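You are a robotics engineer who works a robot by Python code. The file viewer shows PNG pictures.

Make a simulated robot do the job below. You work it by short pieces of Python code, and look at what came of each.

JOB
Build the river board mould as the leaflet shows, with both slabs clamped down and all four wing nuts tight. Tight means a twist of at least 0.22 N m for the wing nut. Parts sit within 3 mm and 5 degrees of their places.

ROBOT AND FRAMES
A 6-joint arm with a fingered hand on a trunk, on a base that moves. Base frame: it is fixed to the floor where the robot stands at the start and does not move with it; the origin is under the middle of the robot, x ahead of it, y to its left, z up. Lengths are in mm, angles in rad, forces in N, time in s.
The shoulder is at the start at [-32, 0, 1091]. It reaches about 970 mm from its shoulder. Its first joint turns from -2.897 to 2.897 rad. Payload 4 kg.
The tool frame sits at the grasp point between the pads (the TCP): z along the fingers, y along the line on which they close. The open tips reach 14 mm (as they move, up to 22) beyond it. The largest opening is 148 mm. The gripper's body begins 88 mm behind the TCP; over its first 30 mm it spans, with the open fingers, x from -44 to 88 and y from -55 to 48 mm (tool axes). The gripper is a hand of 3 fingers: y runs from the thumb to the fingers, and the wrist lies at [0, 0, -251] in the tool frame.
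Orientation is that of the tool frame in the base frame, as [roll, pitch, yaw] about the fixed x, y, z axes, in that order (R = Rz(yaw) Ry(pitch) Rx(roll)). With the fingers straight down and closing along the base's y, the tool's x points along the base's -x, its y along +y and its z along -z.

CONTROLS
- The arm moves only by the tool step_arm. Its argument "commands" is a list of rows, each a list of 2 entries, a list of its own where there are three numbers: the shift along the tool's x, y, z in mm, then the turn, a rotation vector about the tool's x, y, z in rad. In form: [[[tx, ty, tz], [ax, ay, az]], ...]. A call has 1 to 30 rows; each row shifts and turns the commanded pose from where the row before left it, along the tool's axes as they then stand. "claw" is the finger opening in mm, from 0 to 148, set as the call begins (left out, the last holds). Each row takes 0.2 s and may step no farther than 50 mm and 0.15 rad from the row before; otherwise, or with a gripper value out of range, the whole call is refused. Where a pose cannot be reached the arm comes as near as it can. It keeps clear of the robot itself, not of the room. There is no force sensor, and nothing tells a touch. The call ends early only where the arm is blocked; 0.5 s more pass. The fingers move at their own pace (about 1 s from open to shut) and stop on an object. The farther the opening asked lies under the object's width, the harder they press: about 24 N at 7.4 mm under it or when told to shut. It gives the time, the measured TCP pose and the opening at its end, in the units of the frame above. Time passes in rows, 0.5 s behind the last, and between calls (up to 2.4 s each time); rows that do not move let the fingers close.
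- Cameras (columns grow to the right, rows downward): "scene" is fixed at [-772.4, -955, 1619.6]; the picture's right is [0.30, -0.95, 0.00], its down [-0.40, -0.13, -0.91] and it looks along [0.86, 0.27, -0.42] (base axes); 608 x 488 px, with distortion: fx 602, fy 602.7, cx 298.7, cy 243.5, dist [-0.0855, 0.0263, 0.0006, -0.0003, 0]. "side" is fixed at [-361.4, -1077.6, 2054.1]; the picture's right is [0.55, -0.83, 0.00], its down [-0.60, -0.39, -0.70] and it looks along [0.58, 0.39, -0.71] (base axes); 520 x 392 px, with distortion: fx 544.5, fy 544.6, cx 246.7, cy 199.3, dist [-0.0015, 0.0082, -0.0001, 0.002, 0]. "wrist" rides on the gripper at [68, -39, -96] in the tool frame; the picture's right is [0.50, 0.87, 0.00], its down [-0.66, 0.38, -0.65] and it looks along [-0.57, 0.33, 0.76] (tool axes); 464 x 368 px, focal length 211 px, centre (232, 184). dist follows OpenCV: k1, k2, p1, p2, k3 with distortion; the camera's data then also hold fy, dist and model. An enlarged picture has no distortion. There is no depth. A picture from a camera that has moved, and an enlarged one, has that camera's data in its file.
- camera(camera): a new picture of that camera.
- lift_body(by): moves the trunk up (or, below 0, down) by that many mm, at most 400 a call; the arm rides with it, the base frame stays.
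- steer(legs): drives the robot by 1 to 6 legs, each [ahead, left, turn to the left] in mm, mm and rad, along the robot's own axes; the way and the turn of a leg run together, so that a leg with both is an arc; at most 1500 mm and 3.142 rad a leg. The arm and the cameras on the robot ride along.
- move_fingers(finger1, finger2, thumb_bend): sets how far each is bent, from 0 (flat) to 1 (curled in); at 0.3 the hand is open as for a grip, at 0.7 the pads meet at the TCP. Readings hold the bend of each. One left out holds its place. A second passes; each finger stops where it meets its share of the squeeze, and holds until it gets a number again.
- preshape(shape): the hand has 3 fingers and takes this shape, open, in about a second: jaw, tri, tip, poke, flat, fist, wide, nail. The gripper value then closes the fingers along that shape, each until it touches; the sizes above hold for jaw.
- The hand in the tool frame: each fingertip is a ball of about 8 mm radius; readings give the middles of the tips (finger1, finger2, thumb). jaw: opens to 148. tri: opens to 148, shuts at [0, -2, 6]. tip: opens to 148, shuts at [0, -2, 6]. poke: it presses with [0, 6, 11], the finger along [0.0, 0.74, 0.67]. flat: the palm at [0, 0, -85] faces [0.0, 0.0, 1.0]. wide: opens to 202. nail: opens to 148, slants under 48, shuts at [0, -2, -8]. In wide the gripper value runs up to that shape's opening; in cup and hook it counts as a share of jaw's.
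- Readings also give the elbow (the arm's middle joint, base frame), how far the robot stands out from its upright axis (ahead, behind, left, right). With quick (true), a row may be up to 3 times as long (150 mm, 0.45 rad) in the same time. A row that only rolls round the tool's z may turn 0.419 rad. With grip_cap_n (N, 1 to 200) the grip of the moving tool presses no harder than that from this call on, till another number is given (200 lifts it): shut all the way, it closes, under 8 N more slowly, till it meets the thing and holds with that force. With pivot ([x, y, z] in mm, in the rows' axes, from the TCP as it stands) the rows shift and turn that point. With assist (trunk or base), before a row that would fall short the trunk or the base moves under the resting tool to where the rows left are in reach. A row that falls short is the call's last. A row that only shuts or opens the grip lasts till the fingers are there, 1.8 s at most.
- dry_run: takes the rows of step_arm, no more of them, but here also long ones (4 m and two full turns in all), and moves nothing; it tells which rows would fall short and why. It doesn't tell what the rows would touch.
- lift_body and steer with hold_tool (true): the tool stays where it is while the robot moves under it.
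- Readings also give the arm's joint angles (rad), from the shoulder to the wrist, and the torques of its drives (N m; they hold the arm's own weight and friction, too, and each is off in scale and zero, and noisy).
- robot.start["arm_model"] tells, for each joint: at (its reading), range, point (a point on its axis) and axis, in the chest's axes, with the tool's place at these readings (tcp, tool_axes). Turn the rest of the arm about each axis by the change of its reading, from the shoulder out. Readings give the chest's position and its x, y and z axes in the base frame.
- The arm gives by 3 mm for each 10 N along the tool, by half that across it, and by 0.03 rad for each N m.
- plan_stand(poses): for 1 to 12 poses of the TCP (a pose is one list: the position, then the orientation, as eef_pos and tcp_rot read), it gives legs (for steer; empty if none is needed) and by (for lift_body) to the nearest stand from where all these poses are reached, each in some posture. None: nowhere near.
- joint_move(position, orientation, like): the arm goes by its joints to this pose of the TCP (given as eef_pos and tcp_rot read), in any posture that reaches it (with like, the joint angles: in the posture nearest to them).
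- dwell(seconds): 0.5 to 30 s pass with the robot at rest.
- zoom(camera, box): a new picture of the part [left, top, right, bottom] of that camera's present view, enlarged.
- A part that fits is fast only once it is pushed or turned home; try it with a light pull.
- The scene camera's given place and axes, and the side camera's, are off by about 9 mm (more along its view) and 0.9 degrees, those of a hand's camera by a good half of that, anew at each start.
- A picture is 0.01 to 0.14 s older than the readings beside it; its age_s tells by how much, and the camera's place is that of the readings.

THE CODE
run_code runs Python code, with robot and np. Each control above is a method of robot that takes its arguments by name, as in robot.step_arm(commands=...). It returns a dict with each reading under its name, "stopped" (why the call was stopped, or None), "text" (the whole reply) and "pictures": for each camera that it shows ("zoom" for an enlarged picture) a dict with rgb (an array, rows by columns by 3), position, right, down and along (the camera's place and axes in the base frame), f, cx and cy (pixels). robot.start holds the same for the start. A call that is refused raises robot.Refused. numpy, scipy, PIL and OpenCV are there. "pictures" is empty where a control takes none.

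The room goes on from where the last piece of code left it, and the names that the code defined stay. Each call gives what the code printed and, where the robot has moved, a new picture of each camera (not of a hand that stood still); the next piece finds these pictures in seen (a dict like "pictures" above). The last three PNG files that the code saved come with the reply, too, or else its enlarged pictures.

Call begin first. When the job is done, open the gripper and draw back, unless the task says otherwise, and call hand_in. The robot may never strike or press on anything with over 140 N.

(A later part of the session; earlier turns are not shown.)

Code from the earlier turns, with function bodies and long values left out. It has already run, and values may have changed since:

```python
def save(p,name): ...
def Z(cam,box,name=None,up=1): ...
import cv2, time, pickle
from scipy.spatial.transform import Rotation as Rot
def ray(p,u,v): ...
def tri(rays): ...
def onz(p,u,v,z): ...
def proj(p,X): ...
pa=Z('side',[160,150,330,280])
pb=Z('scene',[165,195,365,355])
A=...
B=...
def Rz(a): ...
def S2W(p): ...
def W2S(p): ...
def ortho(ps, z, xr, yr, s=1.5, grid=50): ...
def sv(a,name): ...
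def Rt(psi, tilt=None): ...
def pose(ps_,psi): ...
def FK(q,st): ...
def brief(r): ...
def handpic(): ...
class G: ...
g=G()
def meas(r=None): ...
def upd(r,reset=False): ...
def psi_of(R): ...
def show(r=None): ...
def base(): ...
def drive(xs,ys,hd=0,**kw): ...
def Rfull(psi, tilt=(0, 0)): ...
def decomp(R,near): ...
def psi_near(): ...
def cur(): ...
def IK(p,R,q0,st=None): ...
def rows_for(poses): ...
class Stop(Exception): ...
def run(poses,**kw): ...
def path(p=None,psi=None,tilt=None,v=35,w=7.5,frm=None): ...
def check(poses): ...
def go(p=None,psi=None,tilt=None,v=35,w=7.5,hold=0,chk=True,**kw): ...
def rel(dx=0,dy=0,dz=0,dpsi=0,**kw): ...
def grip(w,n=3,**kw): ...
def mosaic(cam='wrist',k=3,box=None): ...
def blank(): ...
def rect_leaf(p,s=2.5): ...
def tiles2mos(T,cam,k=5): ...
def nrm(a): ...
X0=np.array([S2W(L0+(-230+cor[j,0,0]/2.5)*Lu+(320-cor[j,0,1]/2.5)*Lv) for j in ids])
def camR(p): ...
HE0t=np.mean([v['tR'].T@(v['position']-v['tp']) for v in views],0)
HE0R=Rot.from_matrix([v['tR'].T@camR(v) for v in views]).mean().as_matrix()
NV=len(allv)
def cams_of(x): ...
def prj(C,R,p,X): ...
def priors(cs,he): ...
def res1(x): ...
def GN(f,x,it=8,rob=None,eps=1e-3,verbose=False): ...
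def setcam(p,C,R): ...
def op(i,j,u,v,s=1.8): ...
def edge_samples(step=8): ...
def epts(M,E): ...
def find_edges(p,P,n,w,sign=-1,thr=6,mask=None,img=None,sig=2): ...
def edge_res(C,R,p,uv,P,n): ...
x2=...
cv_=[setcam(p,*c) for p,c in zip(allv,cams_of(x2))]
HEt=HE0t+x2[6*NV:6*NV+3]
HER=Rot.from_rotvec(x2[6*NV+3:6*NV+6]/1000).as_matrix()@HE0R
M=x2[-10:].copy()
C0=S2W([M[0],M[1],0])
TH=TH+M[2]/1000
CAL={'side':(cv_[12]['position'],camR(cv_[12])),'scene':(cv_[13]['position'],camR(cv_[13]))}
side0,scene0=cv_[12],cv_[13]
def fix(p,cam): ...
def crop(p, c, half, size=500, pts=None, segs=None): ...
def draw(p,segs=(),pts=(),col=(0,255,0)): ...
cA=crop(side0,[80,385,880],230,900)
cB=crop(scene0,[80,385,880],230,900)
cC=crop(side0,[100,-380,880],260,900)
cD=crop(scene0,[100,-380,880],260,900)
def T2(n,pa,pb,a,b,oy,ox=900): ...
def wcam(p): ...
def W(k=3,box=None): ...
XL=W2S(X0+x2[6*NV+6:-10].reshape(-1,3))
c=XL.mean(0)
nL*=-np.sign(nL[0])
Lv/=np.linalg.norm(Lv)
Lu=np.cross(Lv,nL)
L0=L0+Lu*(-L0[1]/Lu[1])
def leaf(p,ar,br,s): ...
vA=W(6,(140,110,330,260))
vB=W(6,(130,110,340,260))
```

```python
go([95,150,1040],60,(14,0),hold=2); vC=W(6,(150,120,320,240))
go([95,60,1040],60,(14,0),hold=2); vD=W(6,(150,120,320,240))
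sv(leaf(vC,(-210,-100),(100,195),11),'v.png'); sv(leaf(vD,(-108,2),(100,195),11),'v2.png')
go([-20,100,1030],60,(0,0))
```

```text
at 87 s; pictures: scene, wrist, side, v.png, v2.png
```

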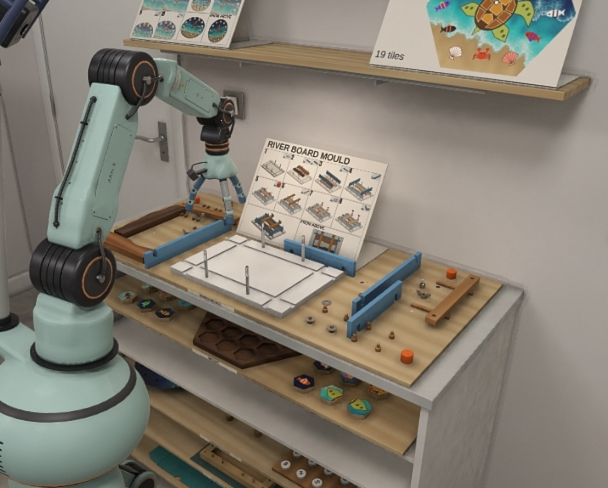

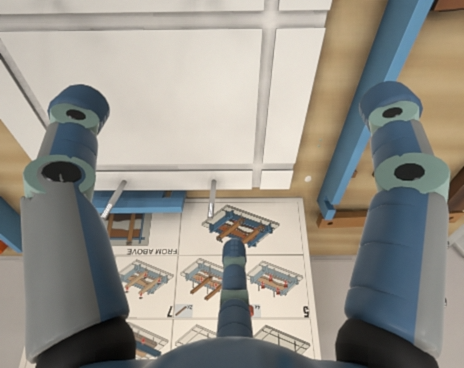

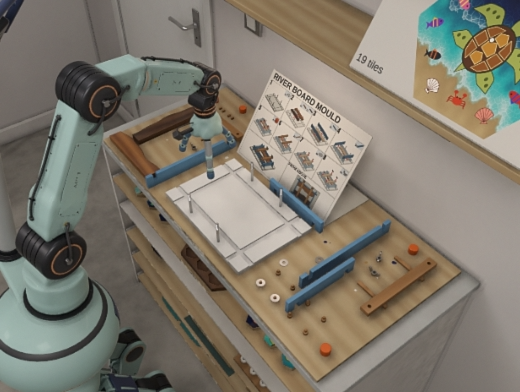

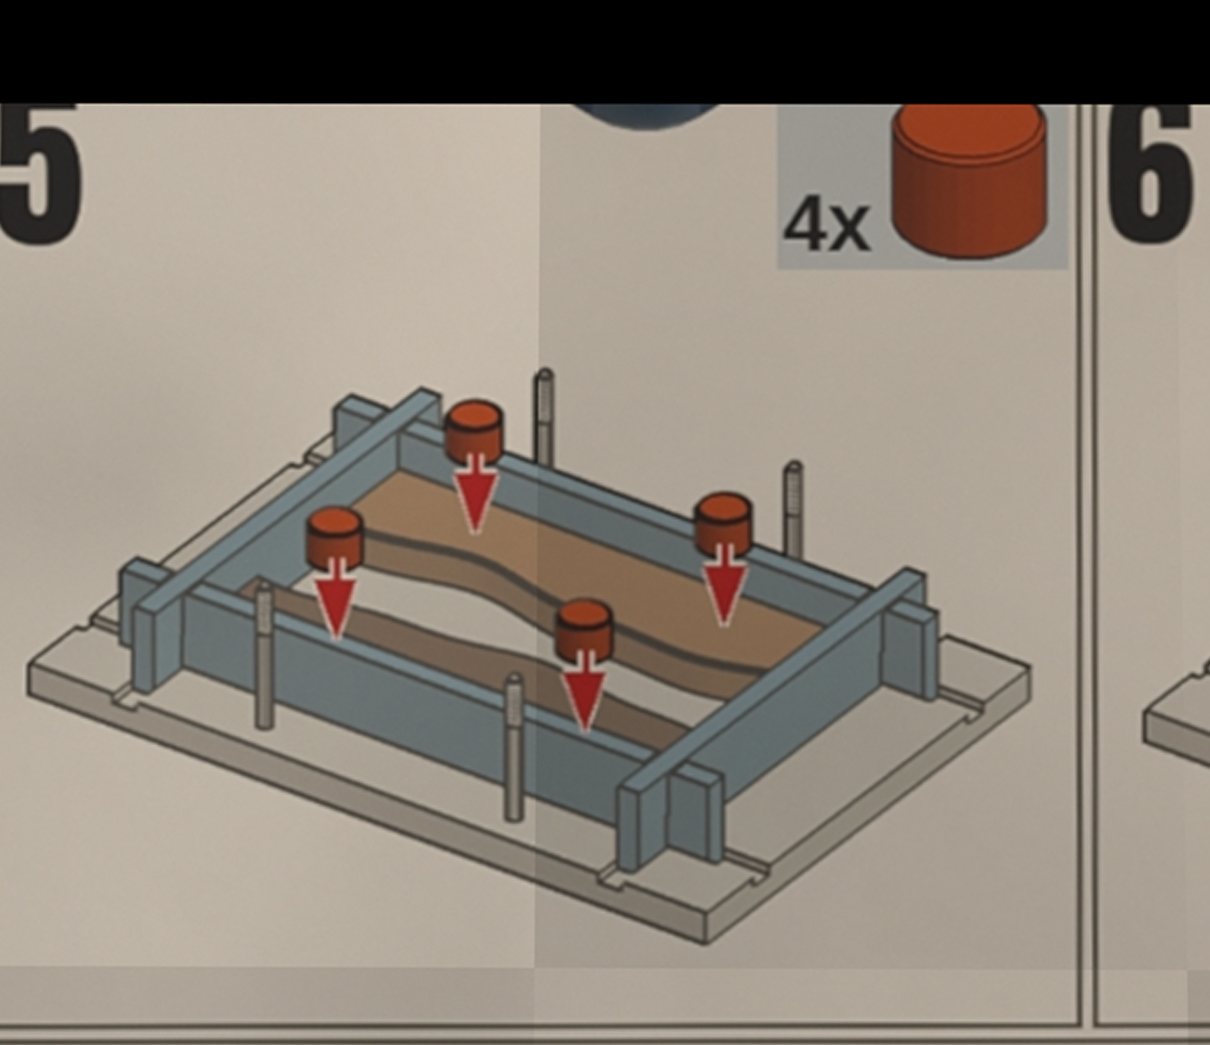

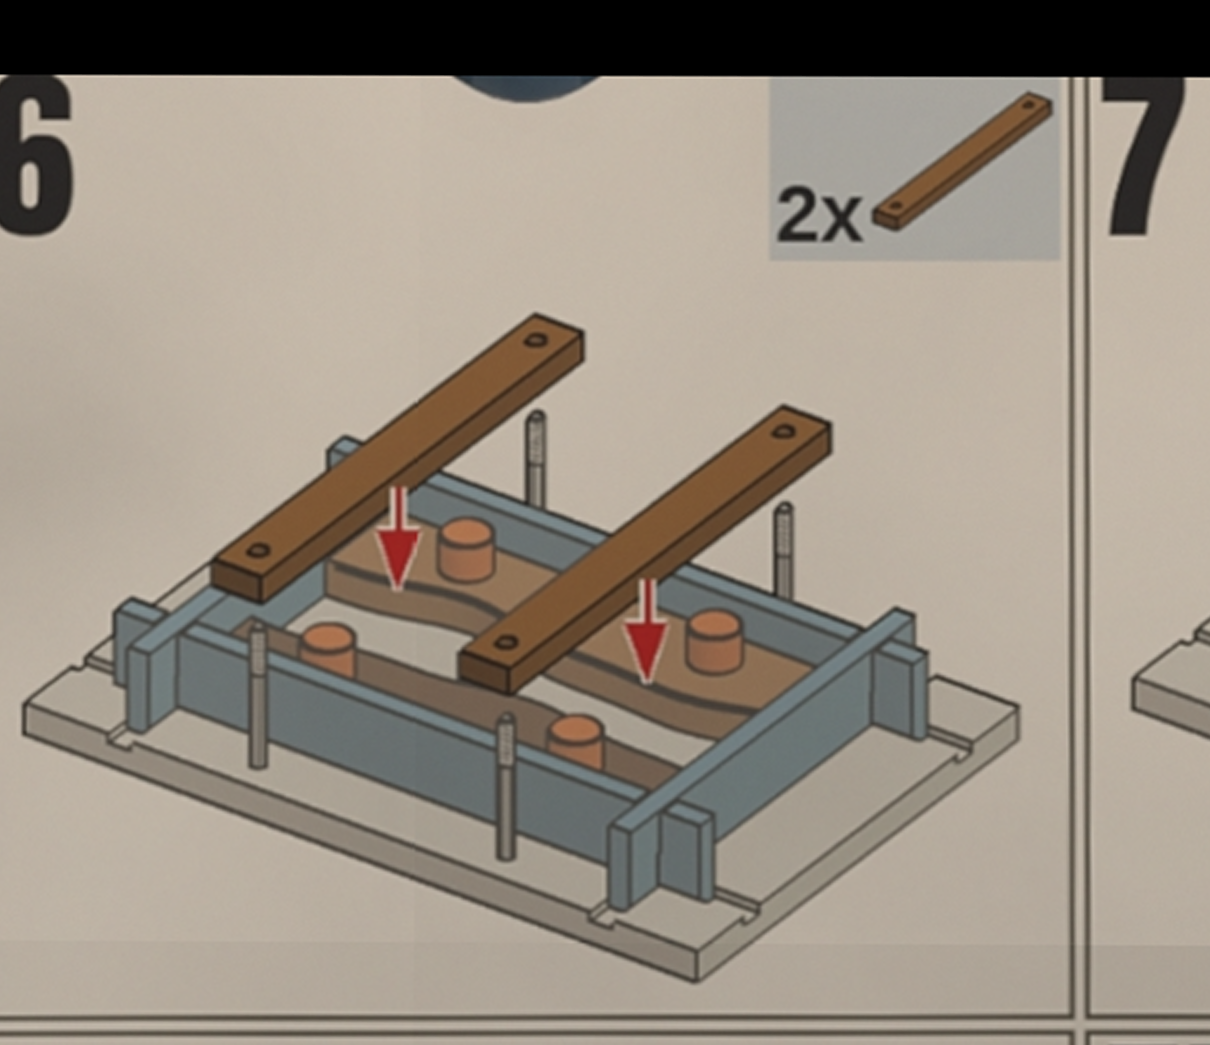

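```python
def psi_near():
    sh=W2S(g.st['chest position']); p=W2S(g.p); az=np.degrees(np.arctan2(p[1]-sh[1],p[0]-sh[0]))
    return az-np.degrees(g.st['joint angles'][6])
drive(-480,210,0)
go([40,470,1000],90,(0,0),hold=2); show(); v1=W(3)
go([-10,440,1000],150,(0,0),hold=2); show(); v2=W(3)
sv(np.hstack([ortho([v],881,(-190,240),(230,570),2) for v in (v1,v2)]),'v.png')
```

```text
base [-485.37  210.59    0.01] None [558.0, 297.0, 364.0, 260.0]
t 91.0 S [ 42.65 468.37 999.9 ] psi 89.7 tilt [0.   0.32] dcmd [ 2.65 -1.63 -0.1 ] w 148.1 stop None
   q [-0.456, 0.59, 0.0, 1.208, -0.07, 1.199, -1.091] tau [-0.95, -23.18, -0.39, -5.93, 0.07, -0.38, -0.12] tips [[70.6, 41.1, 5.6], [-71.7, 40.8, 6.4], [0.3, -82.5, 5.6]]
t 93.1 S [  -8.94  439.17 1000.5 ] psi 149.8 tilt [0.22 0.33] dcmd [ 1.06 -0.83  0.5 ] w 148.1 stop None
   q [-0.447, 0.424, 0.0, 1.501, -0.073, 1.066, -2.138] tau [-1.05, -19.67, -0.38, -6.21, -0.03, -0.25, -0.1] tips [[70.6, 41.1, 5.6], [-71.7, 40.8, 6.4], [0.3, -82.5, 5.6]]
at 93 s; pictures: scene, wrist, side, v.png
```

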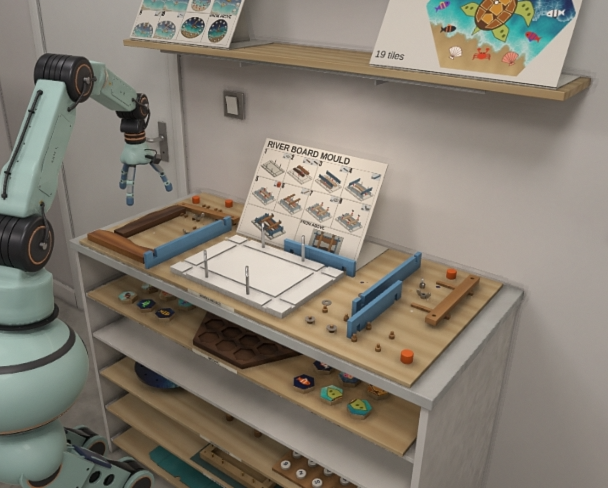

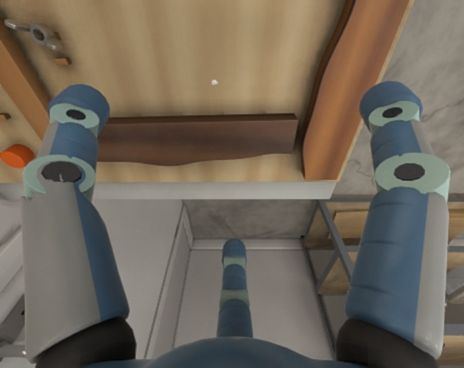

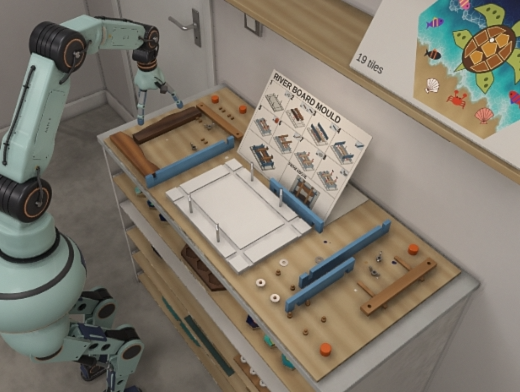

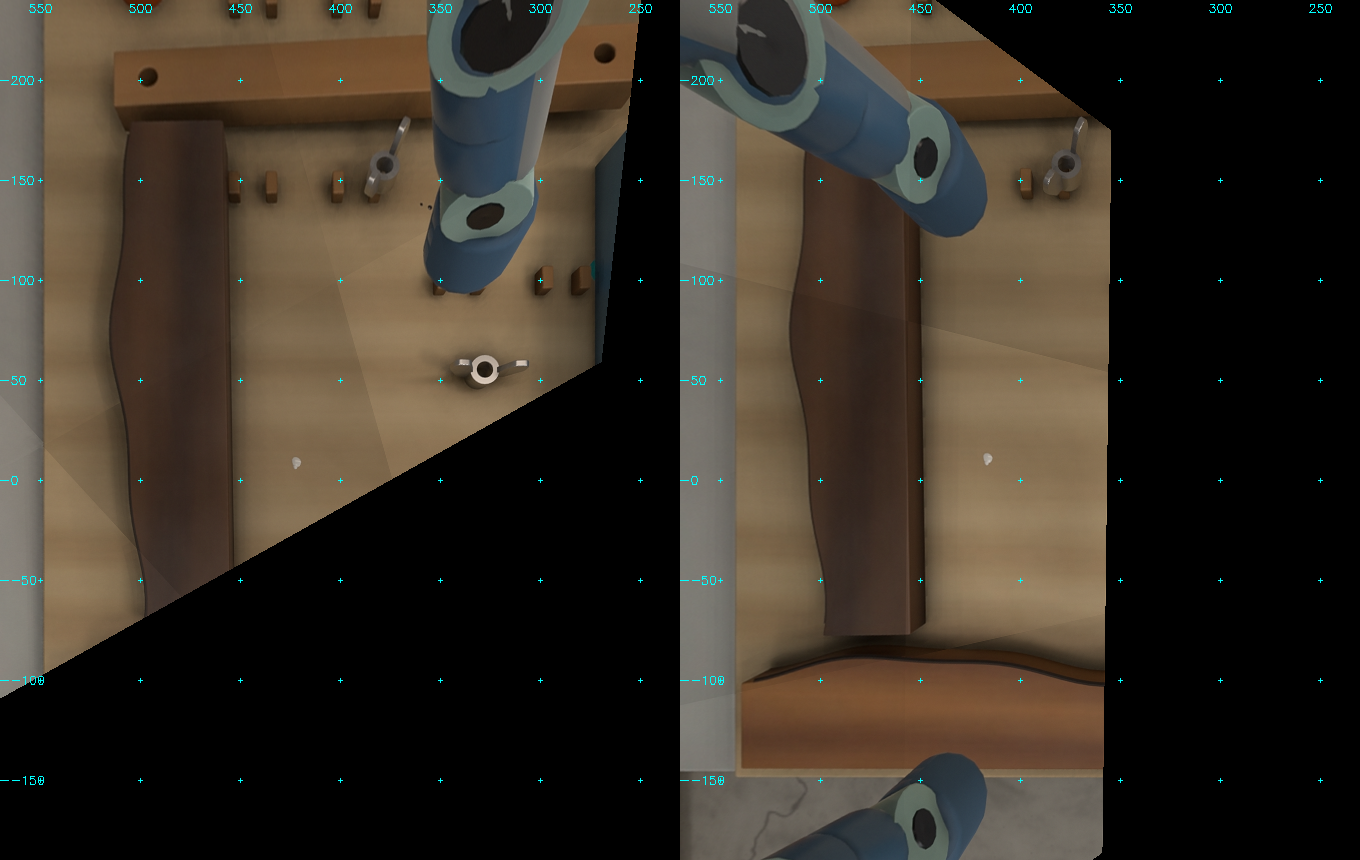

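```python
def true():
    p=robot.camera(camera='wrist')['pictures']['wrist']; q=wcam(p); ps_,t=decomp(q['tR'],psi_near())
    return W2S(q['tp']),ps_,t
def F(cam,c,half,size=500):
    # sharp crop of a fixed camera round the shelf-frame point c
    C,R=CAL[cam]; P0={'side':(544.5,246.7,199.3,520,392,[-0.0015,0.0082,-0.0001,0.002,0]),'scene':(602,298.7,243.5,608,488,[-0.0855,0.0263,0.0006,-0.0003,0])}[cam]
    Y=(S2W(c)-C)@R; u,v=cv2.projectPoints(Y[None],np.zeros(3),np.zeros(3),np.array([[P0[0],0,P0[1]],[0,P0[0],P0[2]],[0,0,1]]),np.array(P0[5]))[0].ravel()
    h=max(half*P0[0]/Y[2]+4,P0[4]/12); w=h*P0[3]/P0[4]
    u=np.clip(u,w,P0[3]-w); v=np.clip(v,h,P0[4]-h)
    p=fix(Z(cam,[u-w,v-h,u+w,v+h]),cam); p['rgb']=np.ascontiguousarray(p['rgb']).astype(np.uint8)
    return crop(p,c,half,size)
def look2(c,half,name='v.png',size=600,wr=None):
    ims=[F(k,c,half,size)['rgb'] for k in('side','scene')]
    if wr is not None:
        a=Z('wrist',wr)['rgb']; ims.append(cv2.resize(a,(int(size*a.shape[1]/a.shape[0]),size),interpolation=cv2.INTER_CUBIC))
    sv(np.hstack(ims),name)
go([51,496,930],94.8,claw=120); print(true())
go([50,496,879],v=15,hold=2); show(); print(true())
look2([51,490,890],110)
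```

```text
(array([ 52.57, 495.47, 931.91]), np.float64(94.66220293671574), array([0.22, 0.35]))
t 96.5 S [ 52.96 495.18 878.7 ] psi 94.6 tilt [0.08 0.39] dcmd [ 2.96 -0.82 -0.3 ] w 117.5 stop None
   q [-0.473, 0.785, 0.0, 1.204, -0.082, 1.007, -1.141] tau [-1.49, -25.02, -0.41, -5.38, -0.01, -0.4, -0.13] tips [[57.3, 34.2, 6.1], [-58.8, 33.7, 6.0], [-0.2, -68.8, 6.7]]
(array([ 53.61, 494.93, 879.17]), np.float64(94.56980097821622), array([0.14, 0.28]))
at 97 s; pictures: scene, wrist, side, v.png
```

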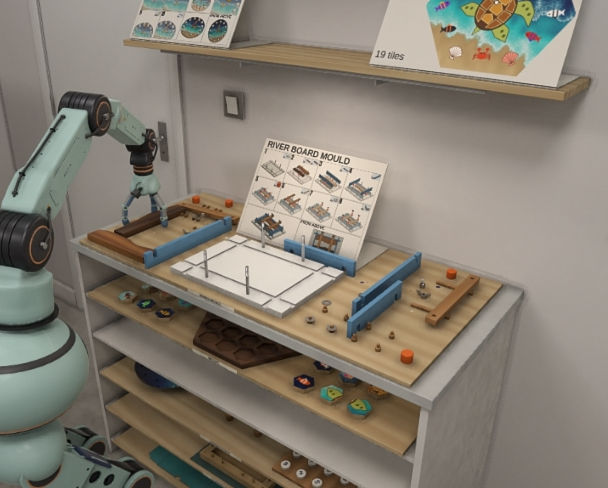

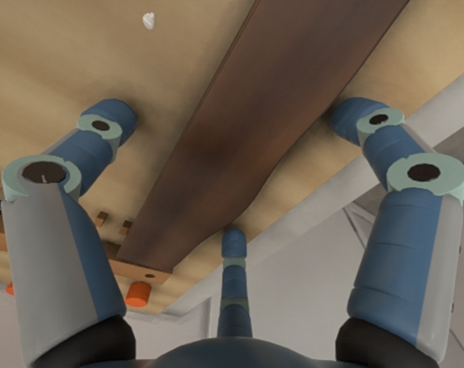

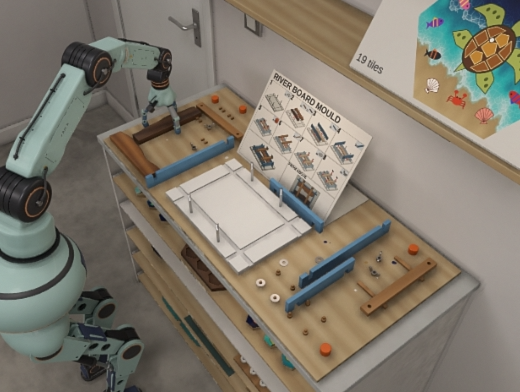

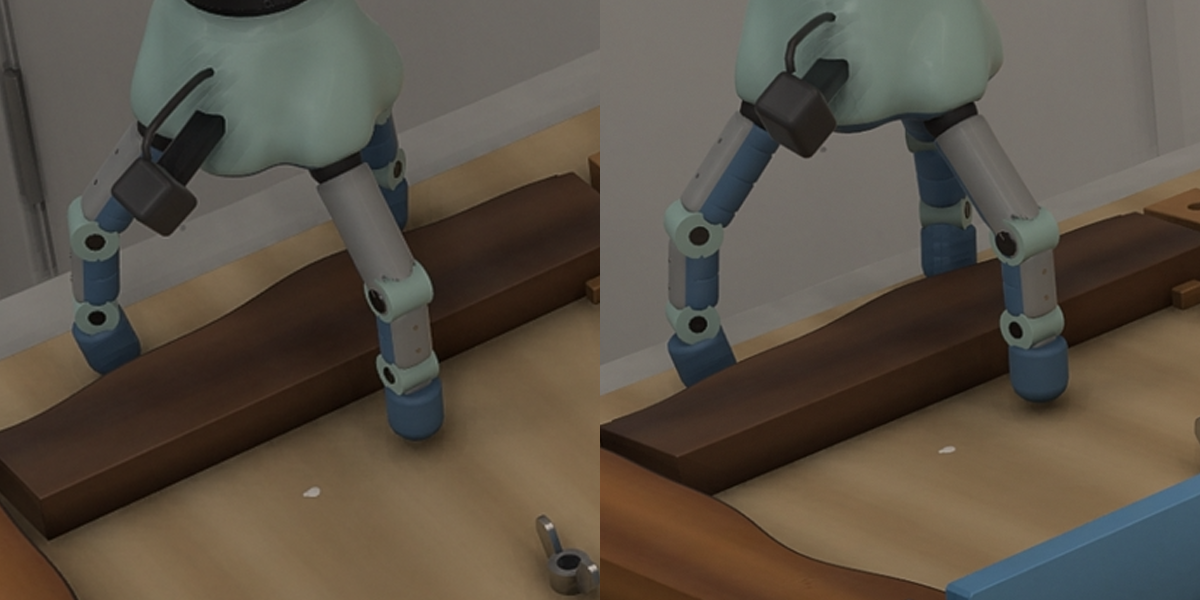

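```python
grip(0,6,grip_cap_n=15); show()
rel(dz=15,v=5,hold=2); show()
look2([51,490,890],150)
```

```text
t 101.1 S [ 52.31 495.8  879.6 ] psi 95.0 tilt [0.15 0.22] dcmd [ 2.31 -0.2   0.6 ] w 61.9 stop None
   q [-0.473, 0.787, 0.0, 1.203, -0.08, 1.009, -1.148] tau [0.78, -24.87, -0.33, -5.94, -0.64, -0.27, 0.02] tips [[11.6, 11.3, 3.0], [-22.3, 16.9, 3.8], [0.6, -52.3, 5.7]]
t 102.3 S [ 53.56 495.29 894.2 ] psi 94.8 tilt [-0.04  0.43] dcmd [ 3.56 -0.71  0.2 ] w 63.1 stop None
   q [-0.473, 0.768, 0.0, 1.194, -0.079, 1.033, -1.147] tau [-1.89, -26.04, -0.38, -6.07, -0.14, -0.38, -0.1] tips [[11.0, 7.9, 2.8], [-24.3, 12.4, 3.0], [-0.3, -54.3, 5.9]]
at 102 s; pictures: scene, wrist, side, v.png
```

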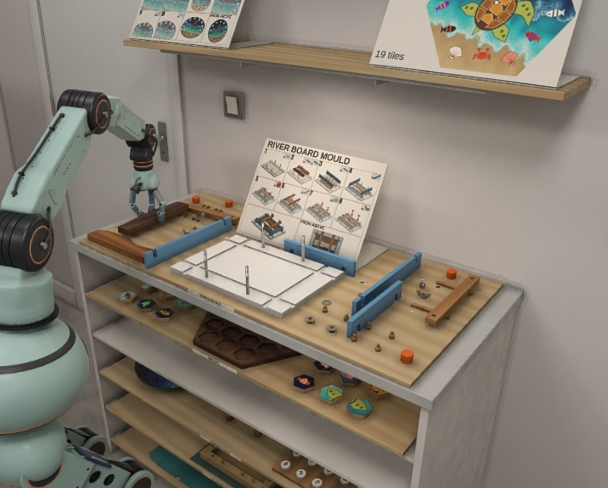

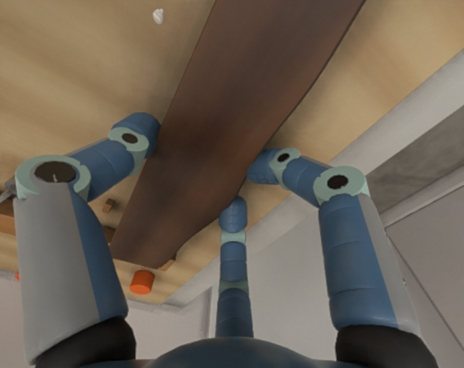

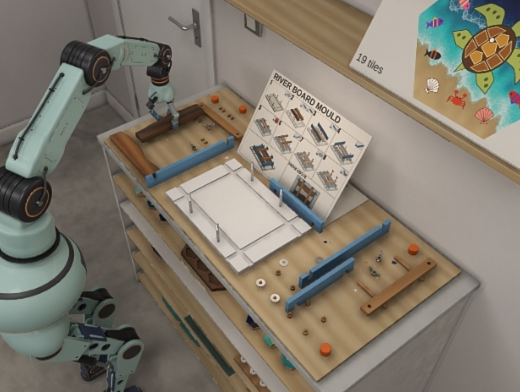

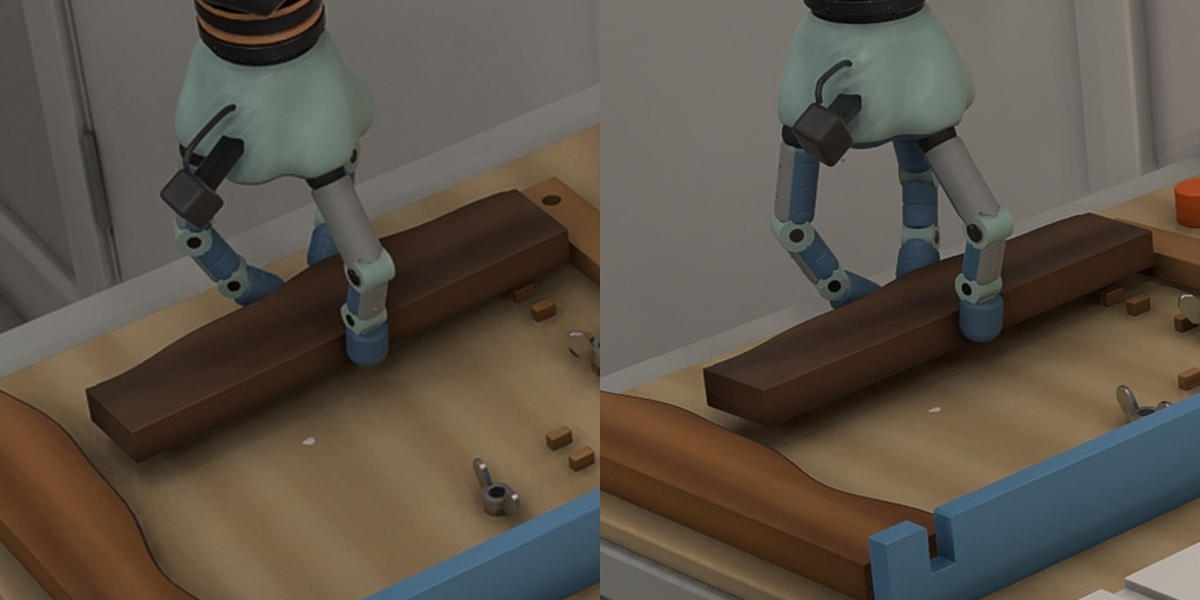

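```python
def prism(poly,h,skip=()):
    # poly ccw in the (x,y) plane of the part, z from 0 to h. edges: (a,b,n1,n2)
    poly=np.array(poly,float); n=len(poly); E=[]; N=[]
    for i in range(n):
        d=poly[(i+1)%n]-poly[i]; N.append(np.r_[d[1],-d[0],0]/np.linalg.norm(d))
    for i in range(n):
        a,b=poly[i],poly[(i+1)%n]
        if i not in skip:
            E.append((np.r_[a,h],np.r_[b,h],N[i],np.array([0,0,1.]))); E.append((np.r_[a,0],np.r_[b,0],N[i],np.array([0,0,-1.])))
        if i not in skip and (i-1)%n not in skip: E.append((np.r_[a,0],np.r_[a,h],N[i],N[i-1]))
    return E
def xf(E,R,t=(0,0,0)): return [(R@a+t,R@b+t,R@c,R@d) for a,b,c,d in E]
def PR(x): return Rz(np.radians(x[3]))@Rot.from_rotvec(np.radians([x[4],x[5],0])).as_matrix()
def segs_of(E,x): R=PR(x); return [(R@a+x[:3],R@b+x[:3]) for a,b,_,_ in E]
def samples(E,step=3,m=1.5):
    P=[];T=[];N1=[];N2=[]
    for a,b,c,d in E:
        L=np.linalg.norm(b-a)
        for t in np.linspace(min(m,L/2),max(L-m,L/2),max(1,int(L/(step if L>40 else step/2)))): P.append(a+(b-a)*t/L);T.append((b-a)/L);N1.append(c);N2.append(d)
    return map(np.array,(P,T,N1,N2))
def fit(E,x0,V,ws=(4,2.5,1.5,1,0.8),free=(0,1,2,3,4,5),prior=(30,30,30,15,15,15),inside=None,thr=2.0,verbose=True,zmin=None):
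    P,T,N1,N2=samples(E); x=np.array(x0,float); x0=x.copy(); free=list(free)
    imgs=[cv2.GaussianBlur(p['rgb'].astype(np.float32),(0,0),0.8) for p in V]
    for w in ws:
        R=PR(x); Ps=P@R.T+x[:3]; Pw=S2W(Ps); O=[]
        for p,im in zip(V,imgs):
            cs=W2S(p['position']); vd=cs-Ps; vd/=np.linalg.norm(vd,axis=1)[:,None]
            f1=((N1@R.T)*vd).sum(1); f2=((N2@R.T)*vd).sum(1); dep=(Pw-p['position'])@p['along']
            vis=(np.maximum(f1,f2)>0.08)&(dep>15)
            if zmin is not None: vis&=Ps[:,2]>zmin
            uv=proj(p,Pw); tg=proj(p,S2W(Ps+0.5*T@R.T))-uv; tl=np.linalg.norm(tg,axis=1); tg/=tl[:,None]+1e-9; nn=np.c_[-tg[:,1],tg[:,0]]; sc=p['f']/np.maximum(dep,1)
            vis&=tl>0.1*sc
            ts=np.linspace(-1,1,41); rad=np.maximum(w*sc,2.5)[:,None]+1.5; H_,W_=im.shape[:2]; prof=0
            for a in(-1.5,0,1.5):
                q=uv[:,None]+(ts[None]*rad)[...,None]*nn[:,None]+a*tg[:,None]-0.5
                vis&=((q[...,0]>1)&(q[...,0]<W_-2)&(q[...,1]>1)&(q[...,1]<H_-2)).all(1)
                prof=prof+cv2.remap(im,np.clip(q[...,0],-5,3e4).astype(np.float32),np.clip(q[...,1],-5,3e4).astype(np.float32),cv2.INTER_LINEAR)/3
            gm=np.linalg.norm(np.gradient(prof,axis=1),axis=2)/(rad/20)
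            pk=(gm[:,1:-1]>=gm[:,:-2])&(gm[:,1:-1]>gm[:,2:]); score=np.where(pk,np.minimum(gm[:,1:-1],12)*np.exp(-0.5*(ts[1:-1]/0.6)**2),0)
            k=score.argmax(1)+1; i=np.arange(len(P)); vis&=(score.max(1)>0)&(gm[i,k]>thr)&(prof.min(axis=(1,2))>0)
            if inside is not None:
                off=np.maximum(1,np.round(3/(rad[:,0]/20))).astype(int)
                vis&=inside(prof[i,np.clip(k-off,0,40)])|inside(prof[i,np.clip(k+off,0,40)])
            den=gm[i,k-1]-2*gm[i,k]+gm[i,k+1]; t=(ts[k]+0.025*(gm[i,k-1]-gm[i,k+1])/np.where(den<-1e-9,den,-1e9))*rad[:,0]
            O.append((p,P[vis],(uv+t[:,None]*nn)[vis],nn[vis],sc[vis]))
        n=sum(len(o[1]) for o in O)
        def f(y):
            z=x.copy(); z[free]=y; R=PR(z)
            return np.r_[np.concatenate([((proj(p,S2W(Q@R.T+z[:3]))-uv)*nn).sum(1)/sc/(0.25 if p['cam']=='wrist' else 0.4) for p,Q,uv,nn,sc in O]),((z-x0)/np.array(prior))[free]]
        y,r,cov=GN(f,x[free],6,(n,lambda k:max(0.8,w*1.2/(1+k)))); x[free]=y
    if verbose: print('fit',x,'n',[len(o[1]) for o in O],'med %.2f'%np.median(abs(r[:n])),'inl %.2f'%np.mean(abs(r[:n])<1))
    return x
brown=lambda c:(c[:,0]>1.25*c[:,1])&(c[:,1]>=c[:,2]*0.98)
blue=lambda c:(c[:,2]>1.35*c[:,0])
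# slabs: origin at the middle of the straight bottom edge, x into the wood, y along it
DARK=prism([(0,-128.6),(47,-128.6),(42,128.6),(0,128.6)],20,skip=(1,))
def overlay(V,E,x,name='v.png',h=560):
    sv(np.hstack([cv2.resize(im,(int(h*im.shape[1]/im.shape[0]),h),interpolation=cv2.INTER_AREA) for im in [draw(p,segs_of(E,x)) for p in V]]),name)
rel(dz=45,v=10,hold=2); show()
V=[F(k,[51,480,930],150,800) for k in('side','scene')]+[W(2)]
xd=fit(DARK,[52,452,921,90.8,0,0],V,ws=(10,7,4,2.5,1.5,1),inside=brown); overlay(V,DARK,xd)
```

```text
t 103.8 S [ 51.68 493.99 940.6 ] psi 94.6 tilt [0.09 0.33] dcmd [ 1.68 -2.01  1.6 ] w 63.7 stop None
   q [-0.478, 0.709, 0.0, 1.168, -0.077, 1.119, -1.147] tau [-1.34, -24.76, -0.33, -6.79, -0.05, -0.26, -0.15] tips [[11.0, 7.9, 2.8], [-24.3, 12.4, 3.0], [-0.3, -54.3, 5.9]]
fit [ 56.01 447.17 922.42  92.25  -0.18  -5.22] n [207, 195, 57] med 0.40 inl 0.85
at 104 s; pictures: scene, wrist, side, v.png
```

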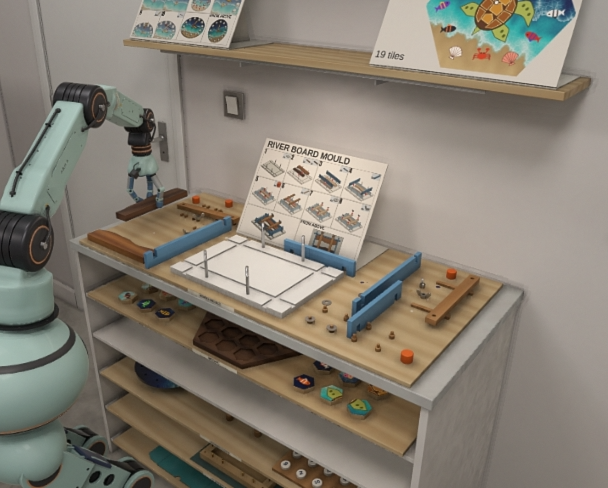

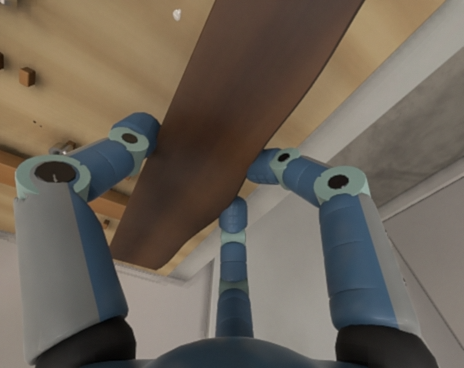

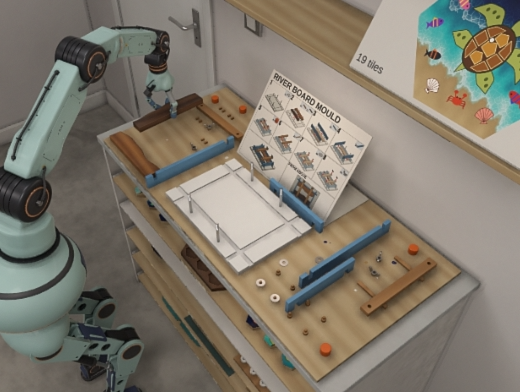

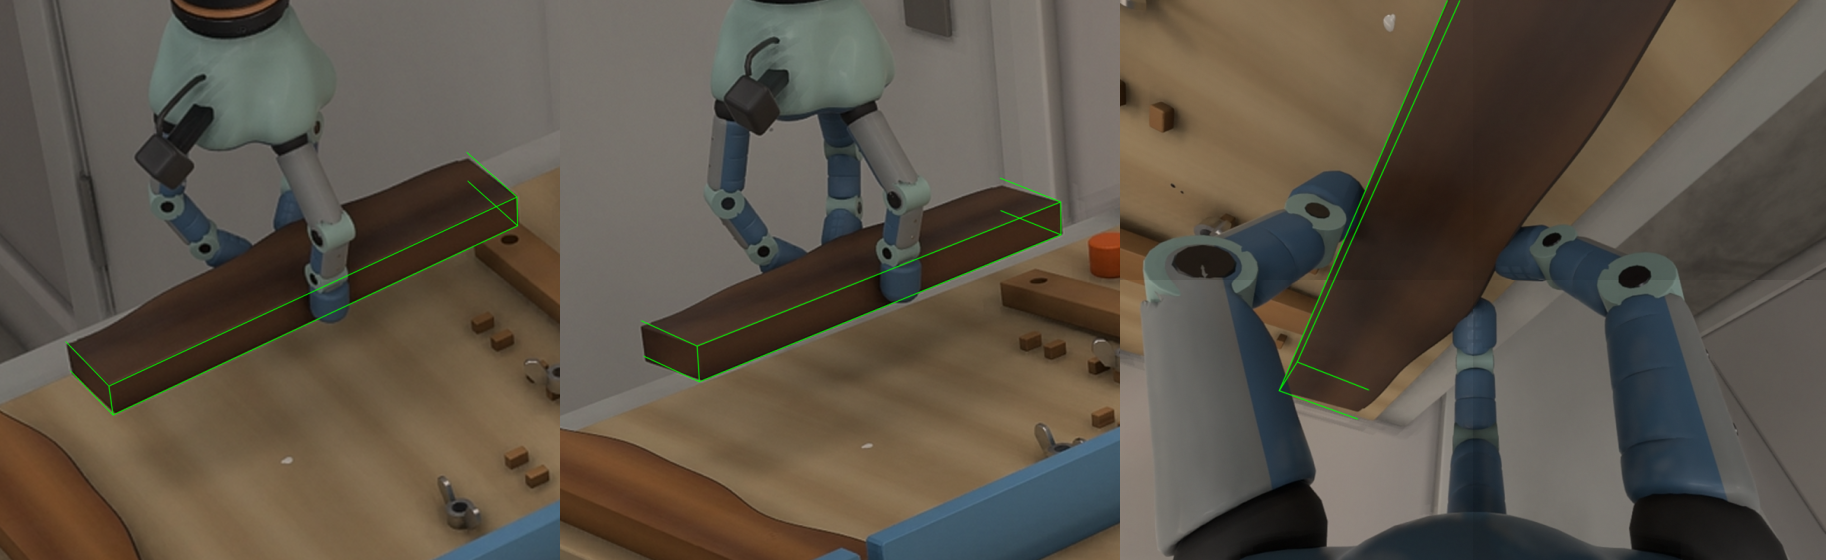

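```python
def tool_S():
    p,s,t=true(); return p,Rz(TH).T@Rfull(s,t)
def inhand(x,tp=None):
    p,R=tp or tool_S(); return R.T@(x[:3]-p),R.T@PR(x)
def part_pose(ih,tp=None,near=0):
    p,R=tp or tool_S(); Q=R@ih[1]; z=Q[:,2]
    ax=np.cross([0,0,1.],z); a=np.arcsin(np.clip(np.linalg.norm(ax),0,1)); ax=ax/(np.linalg.norm(ax)+1e-12)*a
    Y=Rot.from_rotvec(-ax).as_matrix()@Q; yaw=np.degrees(np.arctan2(Y[1,0],Y[0,0])); yaw=near+(yaw-near+180)%360-180
    r=np.degrees(Rz(np.radians(yaw)).T@ax); return np.r_[p+R@ih[0],yaw,r[:2]]
def correct(x,xt,level=(1,1),**kw):
    # move the commanded pose by the rigid motion that takes the part from x to xt
    xt=np.array(xt,float).copy()
    for k in(0,1): xt[4+k]=x[4+k]+level[k]*(xt[4+k]-x[4+k])
    D=PR(xt)@PR(x).T; p,s,t=cur(); p2=xt[:3]+D@(p-x[:3]); s2,t2=decomp(Rz(TH)@D@Rz(TH).T@g.R,s+(xt[3]-x[3]))
    return go(p2,s2,t2,**kw)
# slab size from the pictures at rest
for L,h in [(128.5,20),(129,20),(128,20),(128.5,19),(128.5,21)]:
    E=prism([(0,-L),(44,-L),(40,L),(0,L)],h,skip=(1,)); print(L,h,end=' '); fit(E,[51.5,457,861,90.76,0,0],[side0,scene0,v1,v2],ws=(2,1.5,1),free=(0,1,2,3),inside=brown)
DARK=prism([(0,-128.5),(44,-128.5),(40,128.5),(0,128.5)],20,skip=(1,))
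xd=fit(DARK,[56,447.2,922.4,92.25,-0.2,-1],V,ws=(2,1.5,1,1),inside=brown)
ih=inhand(xd)
go([30,480,1005],v=15); go([-30,0,1005],2.5,v=25,w=4,hold=1); go([-28,0,925],v=12,hold=2); show()
V=[F(k,[-55,0,915],160,800) for k in('side','scene')]+[W(2)]
x=part_pose(ih); print(x); xd=fit(DARK,x,V,ws=(3,2,1.5,1),inside=brown); overlay(V,DARK,xd)
```

```text
128.5 20 fit [ 51.76 456.88 862.39  90.91   0.     0.  ] n [260, 165, 175, 180] med 0.75 inl 0.61
129 20 fit [ 52.34 456.84 862.49  90.93   0.     0.  ] n [261, 166, 175, 180] med 0.75 inl 0.60
128 20 fit [ 51.32 456.83 862.48  90.88   0.     0.  ] n [259, 164, 174, 181] med 0.65 inl 0.64
128.5 19 fit [ 51.69 456.79 862.92  90.91   0.     0.  ] n [258, 164, 173, 178] med 0.70 inl 0.60
128.5 21 fit [ 51.64 457.04 860.76  90.87   0.     0.  ] n [226, 149, 176, 181] med 0.68 inl 0.63
fit [ 55.99 447.06 922.47  92.24  -0.2   -4.87] n [232, 217, 59] med 0.45 inl 0.83
t 112.6 S [-27.8   -1.49 925.5 ] psi 2.3 tilt [0.14 0.18] dcmd [ 0.2  -1.49  0.5 ] w 64.0 stop None
   q [0.426, 0.466, 0.0, 1.67, 0.091, 0.859, -0.52] tau [1.24, -21.31, -0.39, -5.47, -0.02, -0.35, -0.13] tips [[12.2, 8.7, 3.7], [-23.3, 12.9, 3.9], [-0.3, -54.3, 5.9]]
[-74.17  -2.97 906.96  -0.13   0.07  -4.57]
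fit [-75.57  -2.45 906.22  -0.05   0.21  -1.11] n [205, 214, 68] med 0.27 inl 0.83
at 113 s; pictures: scene, wrist, side, v.png
```

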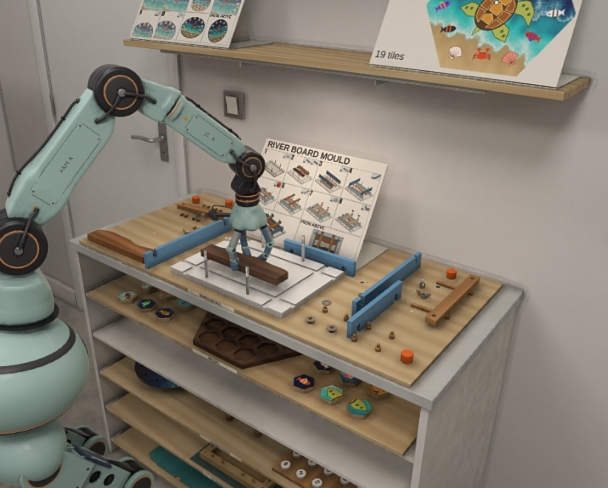

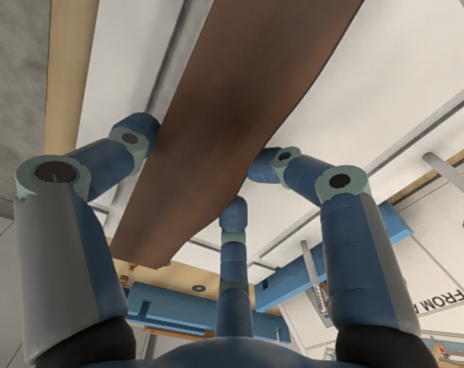

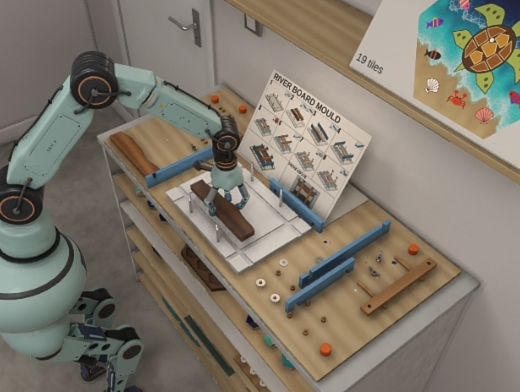

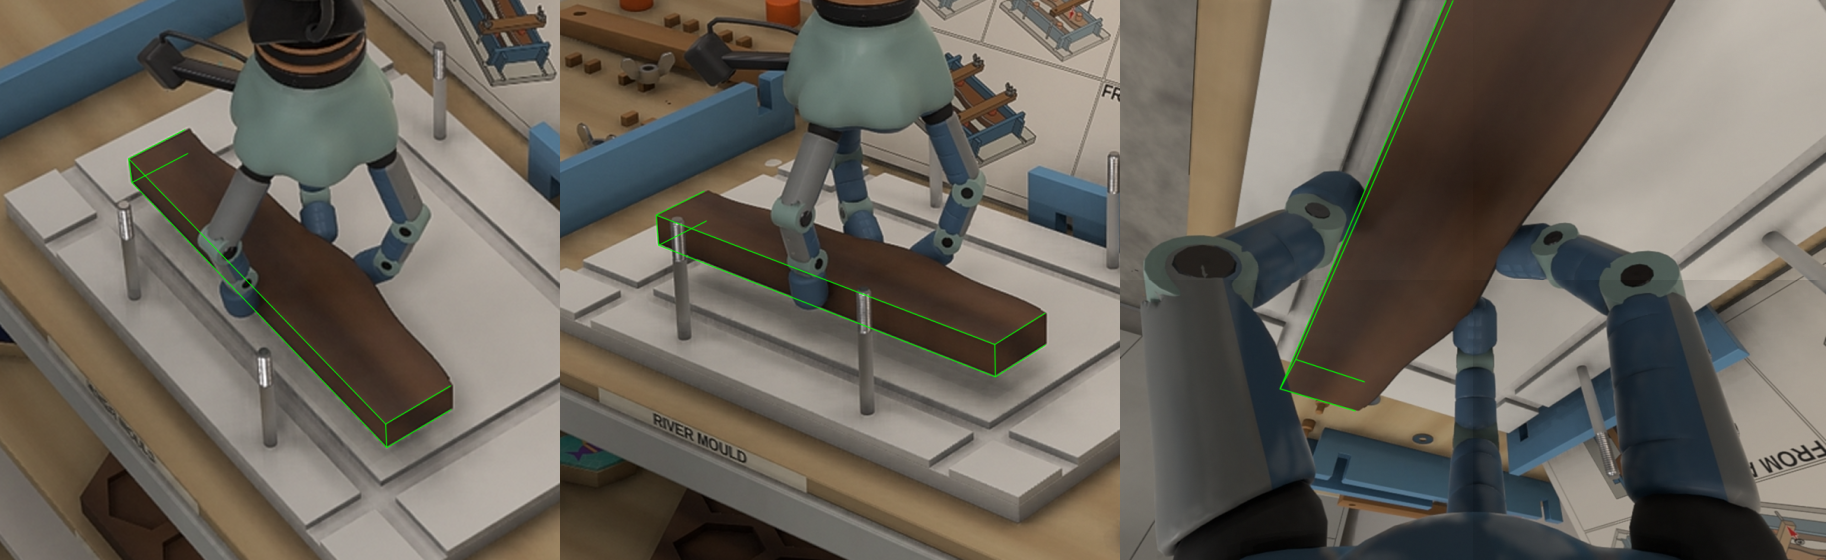

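```python
ih=inhand(xd)
correct(xd,[-78.4,0,881,0,0,0],v=6,hold=2); show()
V=[F(k,[-55,0,890],160,800) for k in('side','scene')]
xd=fit(DARK,part_pose(ih),V,ws=(2,1.5,1),inside=brown); overlay(V,DARK,xd,h=800)
```

```text
t 114.1 S [-29.92   1.78 898.1 ] psi 2.3 tilt [-0.95 -0.04] dcmd [ 0.56 -0.78 -0.74] w 64.0 stop None
   q [0.414, 0.508, 0.0, 1.684, 0.079, 0.817, -0.504] tau [1.11, -21.31, -0.27, -5.07, 0.0, -0.3, -0.14] tips [[12.2, 8.7, 3.7], [-23.3, 12.9, 3.9], [-0.3, -54.3, 5.9]]
fit [-78.32  -0.44 881.29  -0.16  -0.08  -0.57] n [193, 197] med 0.32 inl 0.92
at 114 s; pictures: scene, wrist, side, v.png
```

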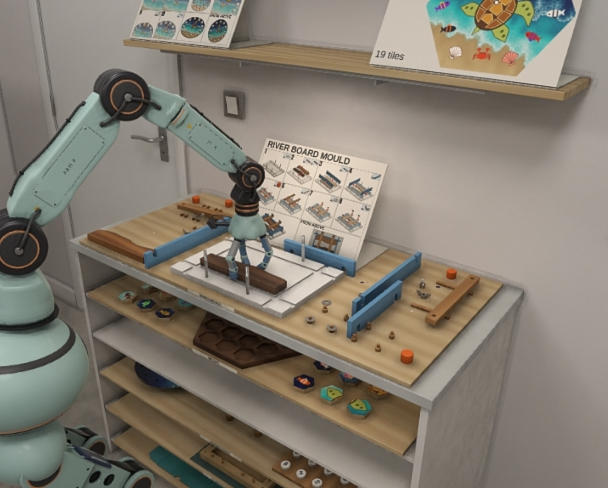

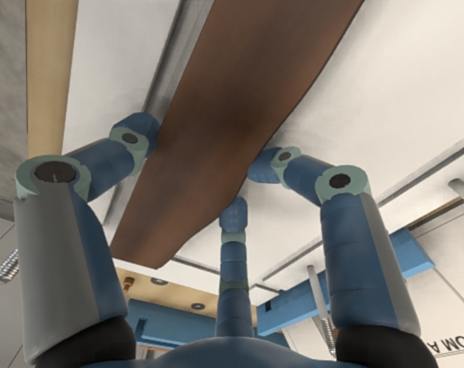

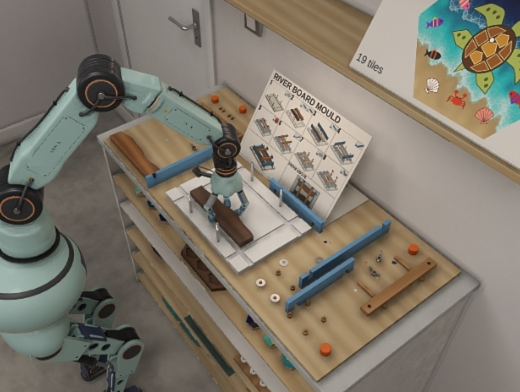

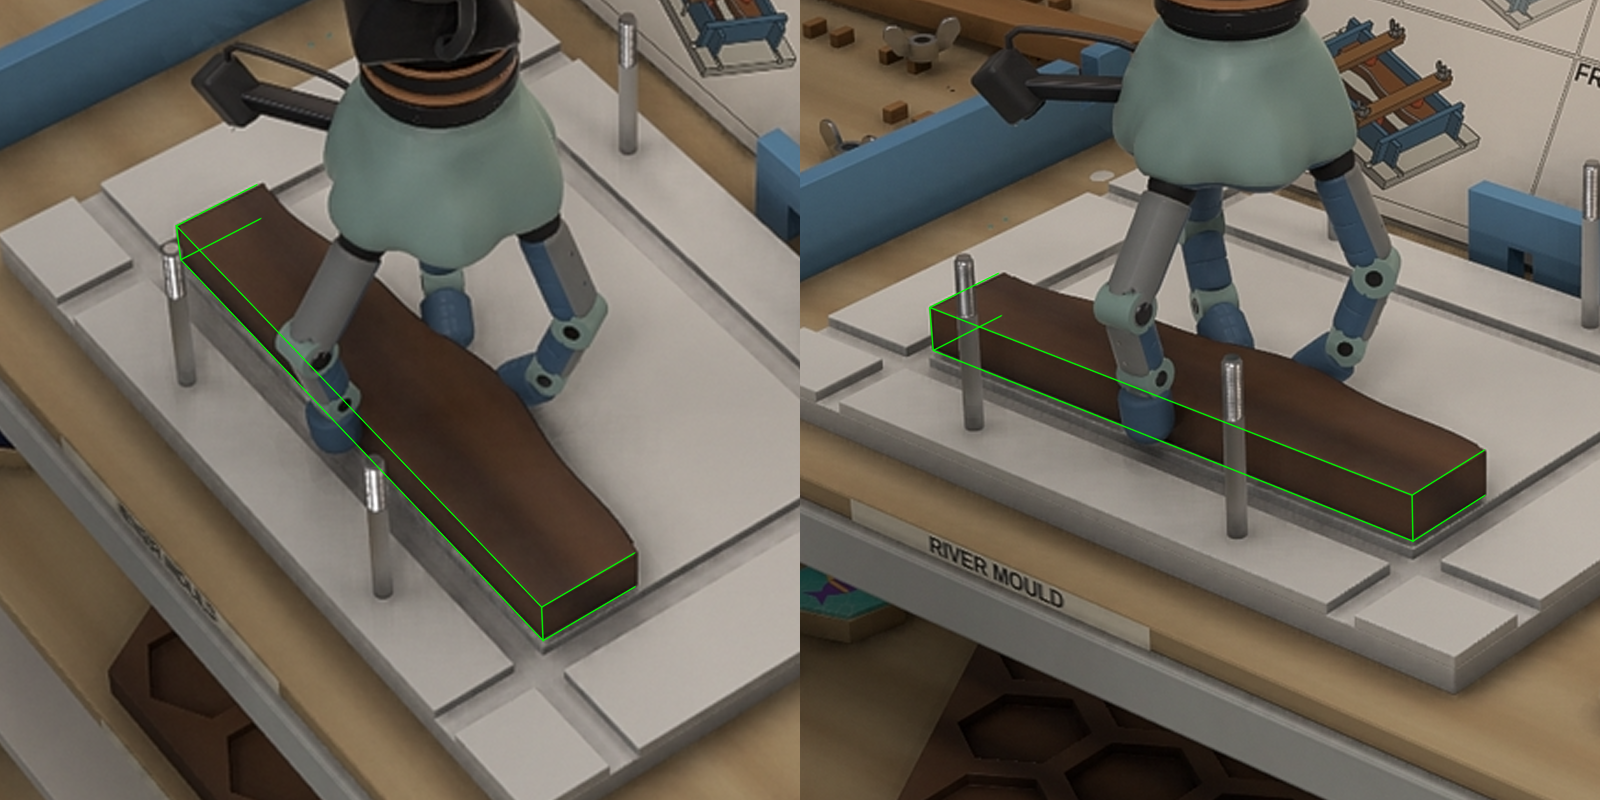

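```python
correct(xd,[-78.4,0,877.8,0,0,0],level=(0,0),v=1.5,hold=2); show()
grip(0,3,grip_cap_n=4); show()
grip(105,5); show()
rel(dz=60,v=12,hold=1)
V=[F(k,[-55,0,890],160,800) for k in('side','scene')]
xd=fit(DARK,[-78.4,0,878.5,0,0,0],V,ws=(5,3,2,1.5,1),inside=brown,free=(0,1,3)); overlay(V,DARK,xd,h=700)
```

```text
t 115.2 S [-30.48   1.58 896.1 ] psi 2.3 tilt [-0.83 -0.15] dcmd [ 0.08 -1.56  0.75] w 64.1 stop None
   q [0.414, 0.511, 0.0, 1.686, 0.079, 0.81, -0.504] tau [1.05, -19.44, -0.4, -4.21, 0.0, -0.26, -0.14] tips [[12.2, 8.7, 3.7], [-23.3, 12.9, 3.9], [-0.3, -54.3, 5.9]]
t 116.3 S [-29.83   0.65 895.5 ] psi 2.3 tilt [-0.95 -0.15] dcmd [ 0.73 -2.5   0.15] w 64.9 stop None
   q [0.414, 0.513, 0.0, 1.684, 0.079, 0.812, -0.504] tau [1.07, -19.76, -0.32, -5.23, 0.08, -0.36, -0.16] tips [[16.6, 10.6, 4.4], [-27.7, 15.8, 4.7], [0.5, -52.6, 5.8]]
t 118.2 S [-29.89   0.52 895.2 ] psi 2.3 tilt [-0.95 -0.15] dcmd [ 0.67 -2.62 -0.15] w 106.3 stop None
   q [0.414, 0.515, 0.0, 1.686, 0.079, 0.81, -0.504] tau [1.25, -20.44, -0.26, -4.83, -0.03, -0.28, -0.12] tips [[53.2, 29.4, 6.4], [-52.4, 29.5, 6.9], [0.3, -61.0, 6.1]]
fit [-76.86  -0.09 878.5    0.02   0.     0.  ] n [231, 214] med 0.51 inl 0.81
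at 120 s; pictures: scene, wrist, side, v.png
```

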